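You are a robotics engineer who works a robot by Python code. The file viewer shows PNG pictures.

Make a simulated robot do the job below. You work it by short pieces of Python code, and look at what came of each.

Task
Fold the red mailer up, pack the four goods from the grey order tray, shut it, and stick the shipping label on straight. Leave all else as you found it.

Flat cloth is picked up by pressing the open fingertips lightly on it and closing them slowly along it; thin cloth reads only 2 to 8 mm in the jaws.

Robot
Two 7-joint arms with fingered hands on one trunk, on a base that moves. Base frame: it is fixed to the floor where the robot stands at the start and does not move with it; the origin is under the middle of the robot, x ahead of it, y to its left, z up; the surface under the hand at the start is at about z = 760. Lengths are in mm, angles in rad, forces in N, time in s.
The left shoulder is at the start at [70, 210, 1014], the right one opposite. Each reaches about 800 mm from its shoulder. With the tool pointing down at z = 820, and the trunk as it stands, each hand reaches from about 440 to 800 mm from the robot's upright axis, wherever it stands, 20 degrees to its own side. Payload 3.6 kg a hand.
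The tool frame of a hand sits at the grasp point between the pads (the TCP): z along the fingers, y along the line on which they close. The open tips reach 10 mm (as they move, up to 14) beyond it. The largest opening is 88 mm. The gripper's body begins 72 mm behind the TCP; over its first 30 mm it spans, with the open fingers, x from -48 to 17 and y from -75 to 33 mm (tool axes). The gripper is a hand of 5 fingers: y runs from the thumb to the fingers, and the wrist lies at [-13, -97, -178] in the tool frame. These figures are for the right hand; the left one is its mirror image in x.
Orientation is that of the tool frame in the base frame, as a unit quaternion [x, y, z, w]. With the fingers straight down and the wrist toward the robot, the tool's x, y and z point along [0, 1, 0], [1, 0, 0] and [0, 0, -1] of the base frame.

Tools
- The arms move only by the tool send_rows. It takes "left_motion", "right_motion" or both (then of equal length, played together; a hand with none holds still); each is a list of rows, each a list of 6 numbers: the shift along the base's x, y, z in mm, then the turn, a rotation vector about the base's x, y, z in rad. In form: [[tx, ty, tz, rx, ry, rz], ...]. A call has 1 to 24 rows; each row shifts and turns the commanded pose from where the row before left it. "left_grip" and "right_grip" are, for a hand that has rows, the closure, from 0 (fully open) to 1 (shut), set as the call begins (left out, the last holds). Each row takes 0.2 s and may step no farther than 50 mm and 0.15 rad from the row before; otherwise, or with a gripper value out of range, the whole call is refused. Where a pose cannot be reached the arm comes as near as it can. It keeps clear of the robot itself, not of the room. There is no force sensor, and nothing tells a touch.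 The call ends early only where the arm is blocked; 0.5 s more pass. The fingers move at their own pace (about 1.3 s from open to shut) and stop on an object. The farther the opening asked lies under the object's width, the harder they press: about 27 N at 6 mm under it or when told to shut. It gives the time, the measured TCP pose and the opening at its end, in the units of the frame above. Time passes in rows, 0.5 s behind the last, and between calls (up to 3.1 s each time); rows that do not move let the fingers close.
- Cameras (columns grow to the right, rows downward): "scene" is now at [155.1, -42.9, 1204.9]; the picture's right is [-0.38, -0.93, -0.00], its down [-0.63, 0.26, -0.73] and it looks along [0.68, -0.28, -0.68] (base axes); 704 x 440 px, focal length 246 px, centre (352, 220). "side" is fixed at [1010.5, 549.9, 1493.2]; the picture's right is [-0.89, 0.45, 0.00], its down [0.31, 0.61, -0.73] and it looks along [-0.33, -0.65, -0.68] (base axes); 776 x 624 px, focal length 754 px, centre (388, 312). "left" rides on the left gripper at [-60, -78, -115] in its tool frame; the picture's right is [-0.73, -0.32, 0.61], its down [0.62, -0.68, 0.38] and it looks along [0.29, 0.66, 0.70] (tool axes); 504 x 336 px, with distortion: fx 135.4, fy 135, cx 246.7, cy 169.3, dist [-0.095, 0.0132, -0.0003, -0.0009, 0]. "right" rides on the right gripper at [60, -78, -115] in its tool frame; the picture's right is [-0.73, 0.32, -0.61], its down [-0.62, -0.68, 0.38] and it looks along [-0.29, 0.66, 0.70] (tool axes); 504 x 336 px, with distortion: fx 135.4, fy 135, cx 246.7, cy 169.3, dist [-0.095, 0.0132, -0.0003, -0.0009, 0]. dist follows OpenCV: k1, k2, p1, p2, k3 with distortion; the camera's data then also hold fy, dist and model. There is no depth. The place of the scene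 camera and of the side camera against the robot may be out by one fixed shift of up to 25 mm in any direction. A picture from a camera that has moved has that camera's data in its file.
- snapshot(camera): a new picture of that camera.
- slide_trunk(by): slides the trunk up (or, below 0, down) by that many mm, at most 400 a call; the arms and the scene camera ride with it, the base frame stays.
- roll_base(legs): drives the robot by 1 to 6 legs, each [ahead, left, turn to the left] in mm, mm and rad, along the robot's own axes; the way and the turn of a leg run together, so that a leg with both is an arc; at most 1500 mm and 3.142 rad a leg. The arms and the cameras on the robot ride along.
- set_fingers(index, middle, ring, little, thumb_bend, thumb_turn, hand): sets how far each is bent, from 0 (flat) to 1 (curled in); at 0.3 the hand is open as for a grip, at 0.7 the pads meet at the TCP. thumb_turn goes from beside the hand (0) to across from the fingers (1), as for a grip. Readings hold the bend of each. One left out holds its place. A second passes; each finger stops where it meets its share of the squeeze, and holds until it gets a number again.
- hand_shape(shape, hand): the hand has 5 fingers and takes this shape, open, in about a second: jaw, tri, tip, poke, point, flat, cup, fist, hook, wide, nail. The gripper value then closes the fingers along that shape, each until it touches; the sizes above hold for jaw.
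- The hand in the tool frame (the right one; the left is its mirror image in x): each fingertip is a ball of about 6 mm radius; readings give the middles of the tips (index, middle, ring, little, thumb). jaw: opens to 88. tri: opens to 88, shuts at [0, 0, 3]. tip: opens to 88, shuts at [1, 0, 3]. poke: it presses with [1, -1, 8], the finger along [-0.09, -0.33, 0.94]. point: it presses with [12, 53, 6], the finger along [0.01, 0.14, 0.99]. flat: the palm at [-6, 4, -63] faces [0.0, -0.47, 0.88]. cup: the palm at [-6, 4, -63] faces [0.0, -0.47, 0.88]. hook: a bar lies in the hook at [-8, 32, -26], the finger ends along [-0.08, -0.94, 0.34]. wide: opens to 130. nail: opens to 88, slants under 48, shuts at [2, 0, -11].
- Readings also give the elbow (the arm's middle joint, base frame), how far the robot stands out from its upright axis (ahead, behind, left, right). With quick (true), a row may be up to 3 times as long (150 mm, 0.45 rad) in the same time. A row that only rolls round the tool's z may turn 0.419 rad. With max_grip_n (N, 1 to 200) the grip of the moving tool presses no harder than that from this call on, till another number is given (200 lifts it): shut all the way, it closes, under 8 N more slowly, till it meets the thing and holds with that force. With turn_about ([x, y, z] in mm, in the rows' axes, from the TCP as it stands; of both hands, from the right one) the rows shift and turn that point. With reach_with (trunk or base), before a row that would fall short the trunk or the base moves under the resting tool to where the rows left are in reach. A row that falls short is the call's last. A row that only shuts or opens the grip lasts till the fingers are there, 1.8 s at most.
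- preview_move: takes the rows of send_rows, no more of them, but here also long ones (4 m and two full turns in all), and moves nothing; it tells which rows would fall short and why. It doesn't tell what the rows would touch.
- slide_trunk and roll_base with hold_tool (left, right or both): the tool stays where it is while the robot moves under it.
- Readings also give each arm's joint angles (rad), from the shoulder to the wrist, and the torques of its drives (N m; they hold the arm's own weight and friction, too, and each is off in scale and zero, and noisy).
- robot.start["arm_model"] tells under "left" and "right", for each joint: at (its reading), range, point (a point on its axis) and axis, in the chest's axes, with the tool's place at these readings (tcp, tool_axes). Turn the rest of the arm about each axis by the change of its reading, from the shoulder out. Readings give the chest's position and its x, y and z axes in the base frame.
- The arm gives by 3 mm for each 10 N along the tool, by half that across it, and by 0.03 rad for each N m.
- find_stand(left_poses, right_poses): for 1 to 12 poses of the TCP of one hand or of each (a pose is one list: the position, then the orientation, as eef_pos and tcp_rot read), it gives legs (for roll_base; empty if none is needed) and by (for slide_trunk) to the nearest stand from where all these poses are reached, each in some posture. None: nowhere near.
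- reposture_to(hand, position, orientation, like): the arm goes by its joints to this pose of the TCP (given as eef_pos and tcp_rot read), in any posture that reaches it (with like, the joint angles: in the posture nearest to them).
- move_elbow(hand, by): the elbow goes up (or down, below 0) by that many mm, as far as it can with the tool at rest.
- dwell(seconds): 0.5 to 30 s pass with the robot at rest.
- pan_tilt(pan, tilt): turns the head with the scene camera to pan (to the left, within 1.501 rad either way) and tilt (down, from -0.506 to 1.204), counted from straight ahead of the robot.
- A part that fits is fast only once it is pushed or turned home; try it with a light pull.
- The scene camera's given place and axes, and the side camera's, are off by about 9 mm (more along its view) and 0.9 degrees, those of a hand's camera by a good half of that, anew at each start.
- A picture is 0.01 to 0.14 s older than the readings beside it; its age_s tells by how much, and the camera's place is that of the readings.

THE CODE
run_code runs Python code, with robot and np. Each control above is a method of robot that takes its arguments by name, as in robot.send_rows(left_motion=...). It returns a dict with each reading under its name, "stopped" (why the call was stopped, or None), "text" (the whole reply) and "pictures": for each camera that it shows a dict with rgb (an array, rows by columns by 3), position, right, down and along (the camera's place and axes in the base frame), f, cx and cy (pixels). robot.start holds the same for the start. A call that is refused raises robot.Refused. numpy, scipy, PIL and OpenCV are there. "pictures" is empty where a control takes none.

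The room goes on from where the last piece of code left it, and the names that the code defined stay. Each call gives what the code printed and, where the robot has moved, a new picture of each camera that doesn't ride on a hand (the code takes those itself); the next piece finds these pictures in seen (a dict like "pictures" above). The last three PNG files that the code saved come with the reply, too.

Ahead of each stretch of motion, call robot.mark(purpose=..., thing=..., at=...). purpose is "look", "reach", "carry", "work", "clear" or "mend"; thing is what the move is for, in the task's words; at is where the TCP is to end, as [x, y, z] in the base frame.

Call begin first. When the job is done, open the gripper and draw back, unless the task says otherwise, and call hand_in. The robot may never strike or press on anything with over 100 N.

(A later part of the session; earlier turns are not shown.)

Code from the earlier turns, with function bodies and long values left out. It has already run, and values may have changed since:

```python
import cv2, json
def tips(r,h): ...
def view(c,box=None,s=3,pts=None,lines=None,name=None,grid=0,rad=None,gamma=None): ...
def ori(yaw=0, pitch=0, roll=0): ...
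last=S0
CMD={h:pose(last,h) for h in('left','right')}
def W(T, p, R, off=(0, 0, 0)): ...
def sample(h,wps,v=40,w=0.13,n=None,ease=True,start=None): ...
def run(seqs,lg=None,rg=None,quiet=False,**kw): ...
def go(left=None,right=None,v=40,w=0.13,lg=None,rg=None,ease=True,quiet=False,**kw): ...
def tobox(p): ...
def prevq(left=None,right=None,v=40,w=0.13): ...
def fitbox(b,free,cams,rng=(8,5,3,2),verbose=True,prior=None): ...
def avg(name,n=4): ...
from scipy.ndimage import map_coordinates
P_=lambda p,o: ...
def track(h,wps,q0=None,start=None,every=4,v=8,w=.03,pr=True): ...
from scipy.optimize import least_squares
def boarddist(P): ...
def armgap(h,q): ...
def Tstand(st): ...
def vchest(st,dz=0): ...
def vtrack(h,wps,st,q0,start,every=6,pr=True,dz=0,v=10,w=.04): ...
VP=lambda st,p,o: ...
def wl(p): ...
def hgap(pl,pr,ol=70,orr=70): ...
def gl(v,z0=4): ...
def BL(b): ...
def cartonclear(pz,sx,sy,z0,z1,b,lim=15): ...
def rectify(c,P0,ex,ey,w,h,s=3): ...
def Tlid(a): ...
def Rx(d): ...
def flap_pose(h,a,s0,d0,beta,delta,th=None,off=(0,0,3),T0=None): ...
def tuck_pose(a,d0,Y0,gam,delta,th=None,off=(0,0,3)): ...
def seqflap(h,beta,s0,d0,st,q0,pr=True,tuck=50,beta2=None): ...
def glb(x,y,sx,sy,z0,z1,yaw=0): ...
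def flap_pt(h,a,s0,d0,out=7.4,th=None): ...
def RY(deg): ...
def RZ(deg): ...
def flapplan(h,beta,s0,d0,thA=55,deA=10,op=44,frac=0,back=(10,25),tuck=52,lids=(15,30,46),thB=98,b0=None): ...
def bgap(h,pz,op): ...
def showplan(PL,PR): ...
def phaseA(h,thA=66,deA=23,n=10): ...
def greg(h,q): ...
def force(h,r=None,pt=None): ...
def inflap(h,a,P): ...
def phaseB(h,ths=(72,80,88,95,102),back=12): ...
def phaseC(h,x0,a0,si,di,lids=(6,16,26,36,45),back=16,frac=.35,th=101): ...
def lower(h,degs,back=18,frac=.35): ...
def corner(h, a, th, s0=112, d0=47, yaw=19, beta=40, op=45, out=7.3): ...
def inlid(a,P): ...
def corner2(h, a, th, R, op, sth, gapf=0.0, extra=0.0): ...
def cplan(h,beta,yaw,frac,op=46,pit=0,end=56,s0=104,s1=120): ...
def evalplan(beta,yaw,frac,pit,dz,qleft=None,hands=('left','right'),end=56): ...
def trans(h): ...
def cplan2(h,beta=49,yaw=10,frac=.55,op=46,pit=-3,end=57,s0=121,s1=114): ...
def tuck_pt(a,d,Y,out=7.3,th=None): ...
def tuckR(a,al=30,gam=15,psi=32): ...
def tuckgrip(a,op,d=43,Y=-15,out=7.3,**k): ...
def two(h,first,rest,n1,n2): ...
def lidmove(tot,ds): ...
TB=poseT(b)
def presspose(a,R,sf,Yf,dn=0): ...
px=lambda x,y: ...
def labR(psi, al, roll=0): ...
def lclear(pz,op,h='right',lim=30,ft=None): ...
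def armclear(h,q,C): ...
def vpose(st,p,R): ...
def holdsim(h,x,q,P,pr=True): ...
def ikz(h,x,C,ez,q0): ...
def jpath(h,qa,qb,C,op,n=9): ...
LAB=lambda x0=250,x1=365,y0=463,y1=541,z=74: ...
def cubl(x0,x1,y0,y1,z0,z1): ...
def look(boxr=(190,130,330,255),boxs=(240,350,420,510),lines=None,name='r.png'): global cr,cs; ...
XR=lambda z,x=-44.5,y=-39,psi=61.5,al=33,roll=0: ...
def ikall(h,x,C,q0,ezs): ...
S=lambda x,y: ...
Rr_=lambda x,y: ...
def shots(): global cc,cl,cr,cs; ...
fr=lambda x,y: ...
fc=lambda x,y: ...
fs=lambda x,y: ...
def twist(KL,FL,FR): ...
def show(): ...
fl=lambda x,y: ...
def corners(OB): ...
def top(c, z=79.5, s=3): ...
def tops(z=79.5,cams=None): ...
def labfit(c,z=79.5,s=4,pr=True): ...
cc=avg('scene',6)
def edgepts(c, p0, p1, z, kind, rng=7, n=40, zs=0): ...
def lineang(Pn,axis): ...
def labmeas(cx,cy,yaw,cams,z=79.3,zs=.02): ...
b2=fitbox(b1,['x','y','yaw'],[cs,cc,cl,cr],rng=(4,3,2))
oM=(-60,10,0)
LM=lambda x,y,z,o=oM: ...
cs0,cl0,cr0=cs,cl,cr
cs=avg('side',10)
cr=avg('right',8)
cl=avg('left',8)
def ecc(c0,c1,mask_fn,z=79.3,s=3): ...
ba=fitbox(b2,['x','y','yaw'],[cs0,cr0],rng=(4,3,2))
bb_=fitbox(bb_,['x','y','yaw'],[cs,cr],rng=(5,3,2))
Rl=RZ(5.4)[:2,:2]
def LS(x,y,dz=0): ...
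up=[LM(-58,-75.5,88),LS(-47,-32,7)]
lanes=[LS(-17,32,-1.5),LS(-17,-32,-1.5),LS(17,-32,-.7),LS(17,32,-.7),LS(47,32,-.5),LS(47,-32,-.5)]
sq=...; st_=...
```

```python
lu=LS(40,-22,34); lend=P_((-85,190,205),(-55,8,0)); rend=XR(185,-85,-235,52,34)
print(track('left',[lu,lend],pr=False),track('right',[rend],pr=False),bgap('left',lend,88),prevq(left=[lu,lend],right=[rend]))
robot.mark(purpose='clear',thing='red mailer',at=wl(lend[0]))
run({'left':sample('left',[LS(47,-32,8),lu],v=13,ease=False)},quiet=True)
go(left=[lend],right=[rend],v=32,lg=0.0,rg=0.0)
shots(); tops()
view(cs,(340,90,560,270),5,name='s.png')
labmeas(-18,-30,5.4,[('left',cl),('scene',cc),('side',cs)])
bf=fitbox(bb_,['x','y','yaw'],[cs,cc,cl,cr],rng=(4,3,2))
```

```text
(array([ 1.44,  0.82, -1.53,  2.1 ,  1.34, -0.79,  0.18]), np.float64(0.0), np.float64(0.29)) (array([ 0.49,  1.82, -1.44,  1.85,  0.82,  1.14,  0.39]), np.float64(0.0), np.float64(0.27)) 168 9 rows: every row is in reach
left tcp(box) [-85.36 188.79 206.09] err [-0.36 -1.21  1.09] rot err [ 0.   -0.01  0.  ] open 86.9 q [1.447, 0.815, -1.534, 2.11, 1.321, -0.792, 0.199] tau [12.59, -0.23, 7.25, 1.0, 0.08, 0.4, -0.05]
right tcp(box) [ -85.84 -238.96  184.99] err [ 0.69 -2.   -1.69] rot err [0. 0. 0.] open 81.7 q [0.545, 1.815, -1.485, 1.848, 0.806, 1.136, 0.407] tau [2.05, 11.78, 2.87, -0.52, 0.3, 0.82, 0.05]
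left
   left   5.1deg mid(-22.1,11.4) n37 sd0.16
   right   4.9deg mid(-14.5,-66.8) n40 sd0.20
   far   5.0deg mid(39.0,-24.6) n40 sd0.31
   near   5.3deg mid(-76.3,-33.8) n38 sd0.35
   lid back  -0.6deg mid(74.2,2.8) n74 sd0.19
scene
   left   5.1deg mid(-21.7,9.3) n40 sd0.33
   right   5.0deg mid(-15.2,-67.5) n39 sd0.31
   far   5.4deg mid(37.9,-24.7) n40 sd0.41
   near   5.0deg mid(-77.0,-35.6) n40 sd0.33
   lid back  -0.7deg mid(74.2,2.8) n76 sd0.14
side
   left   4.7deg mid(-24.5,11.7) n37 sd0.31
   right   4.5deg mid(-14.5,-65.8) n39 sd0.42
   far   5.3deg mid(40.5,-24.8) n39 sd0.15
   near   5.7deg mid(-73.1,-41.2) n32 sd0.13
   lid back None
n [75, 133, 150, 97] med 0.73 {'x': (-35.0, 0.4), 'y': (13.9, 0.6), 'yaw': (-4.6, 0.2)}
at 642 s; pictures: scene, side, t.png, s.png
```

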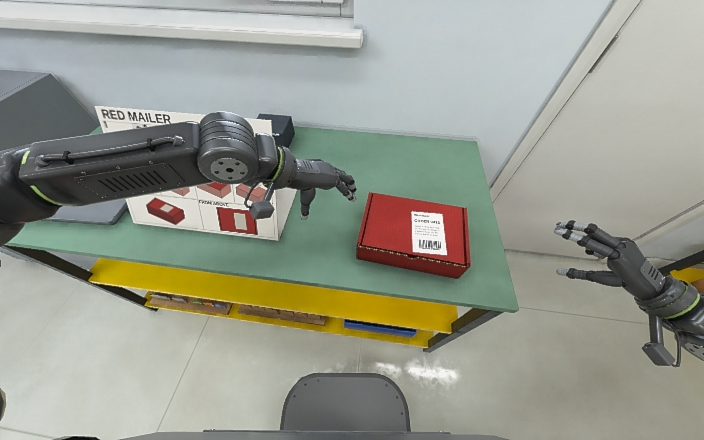

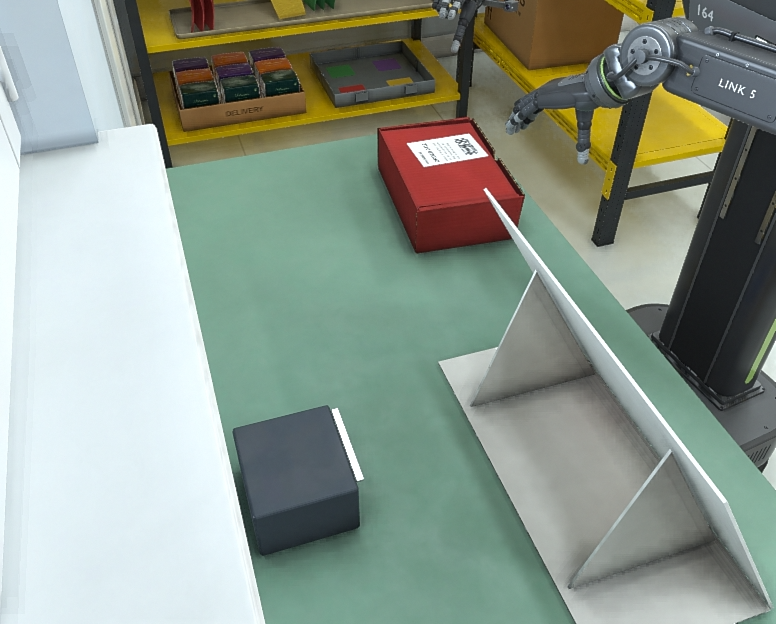

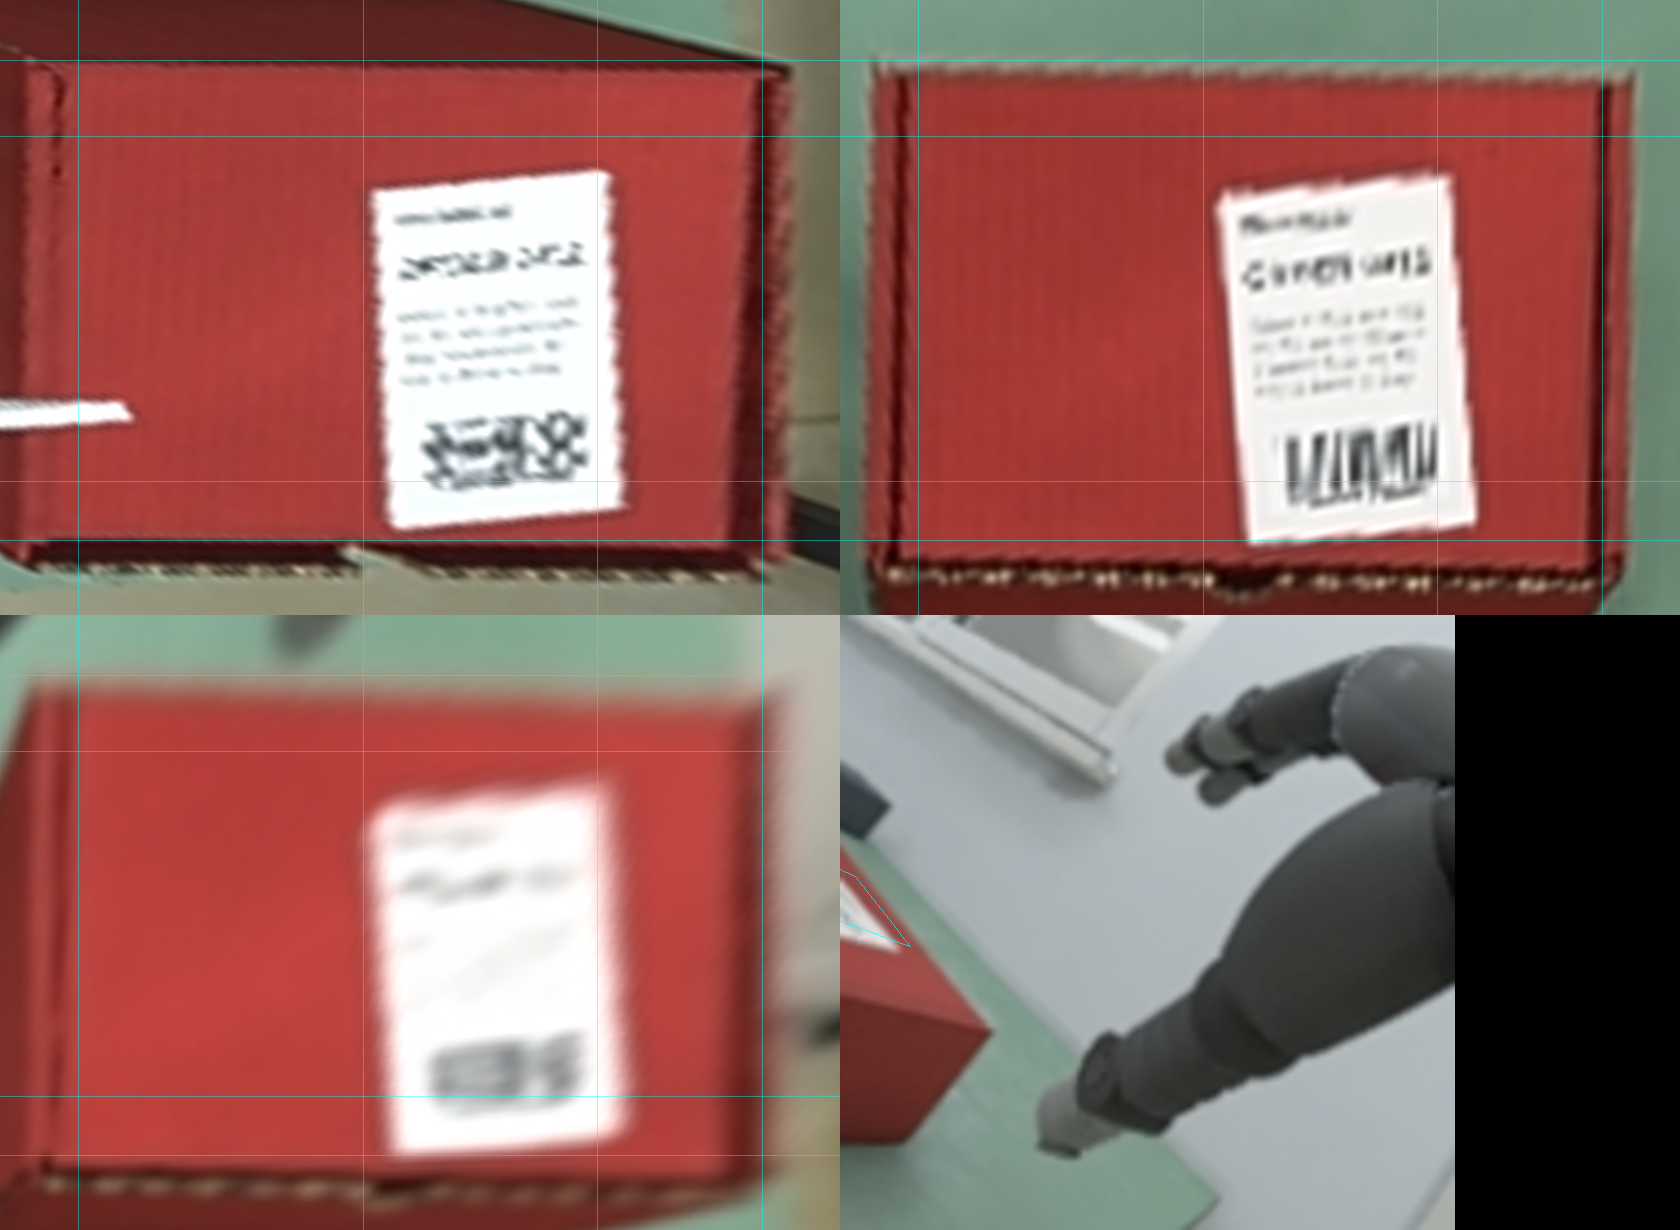

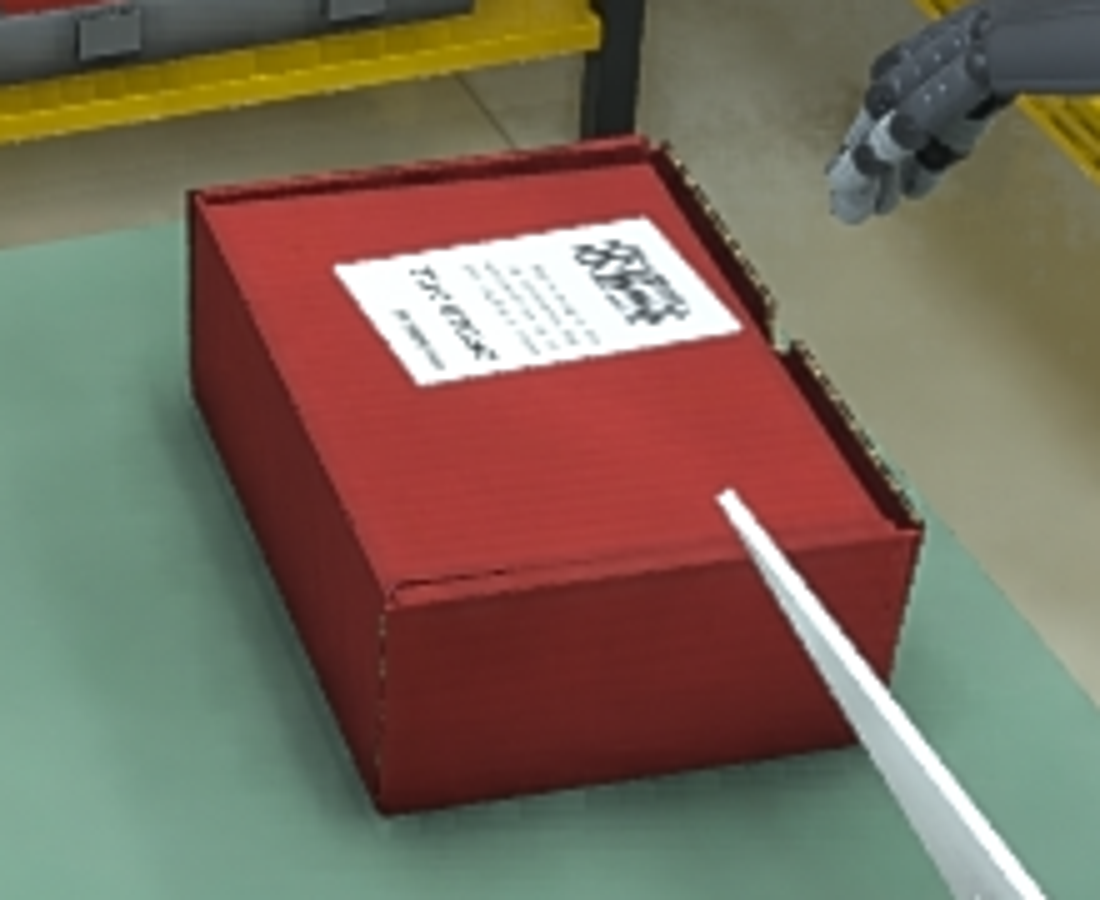

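Request:
hand_in()

```text
Handed in.
```

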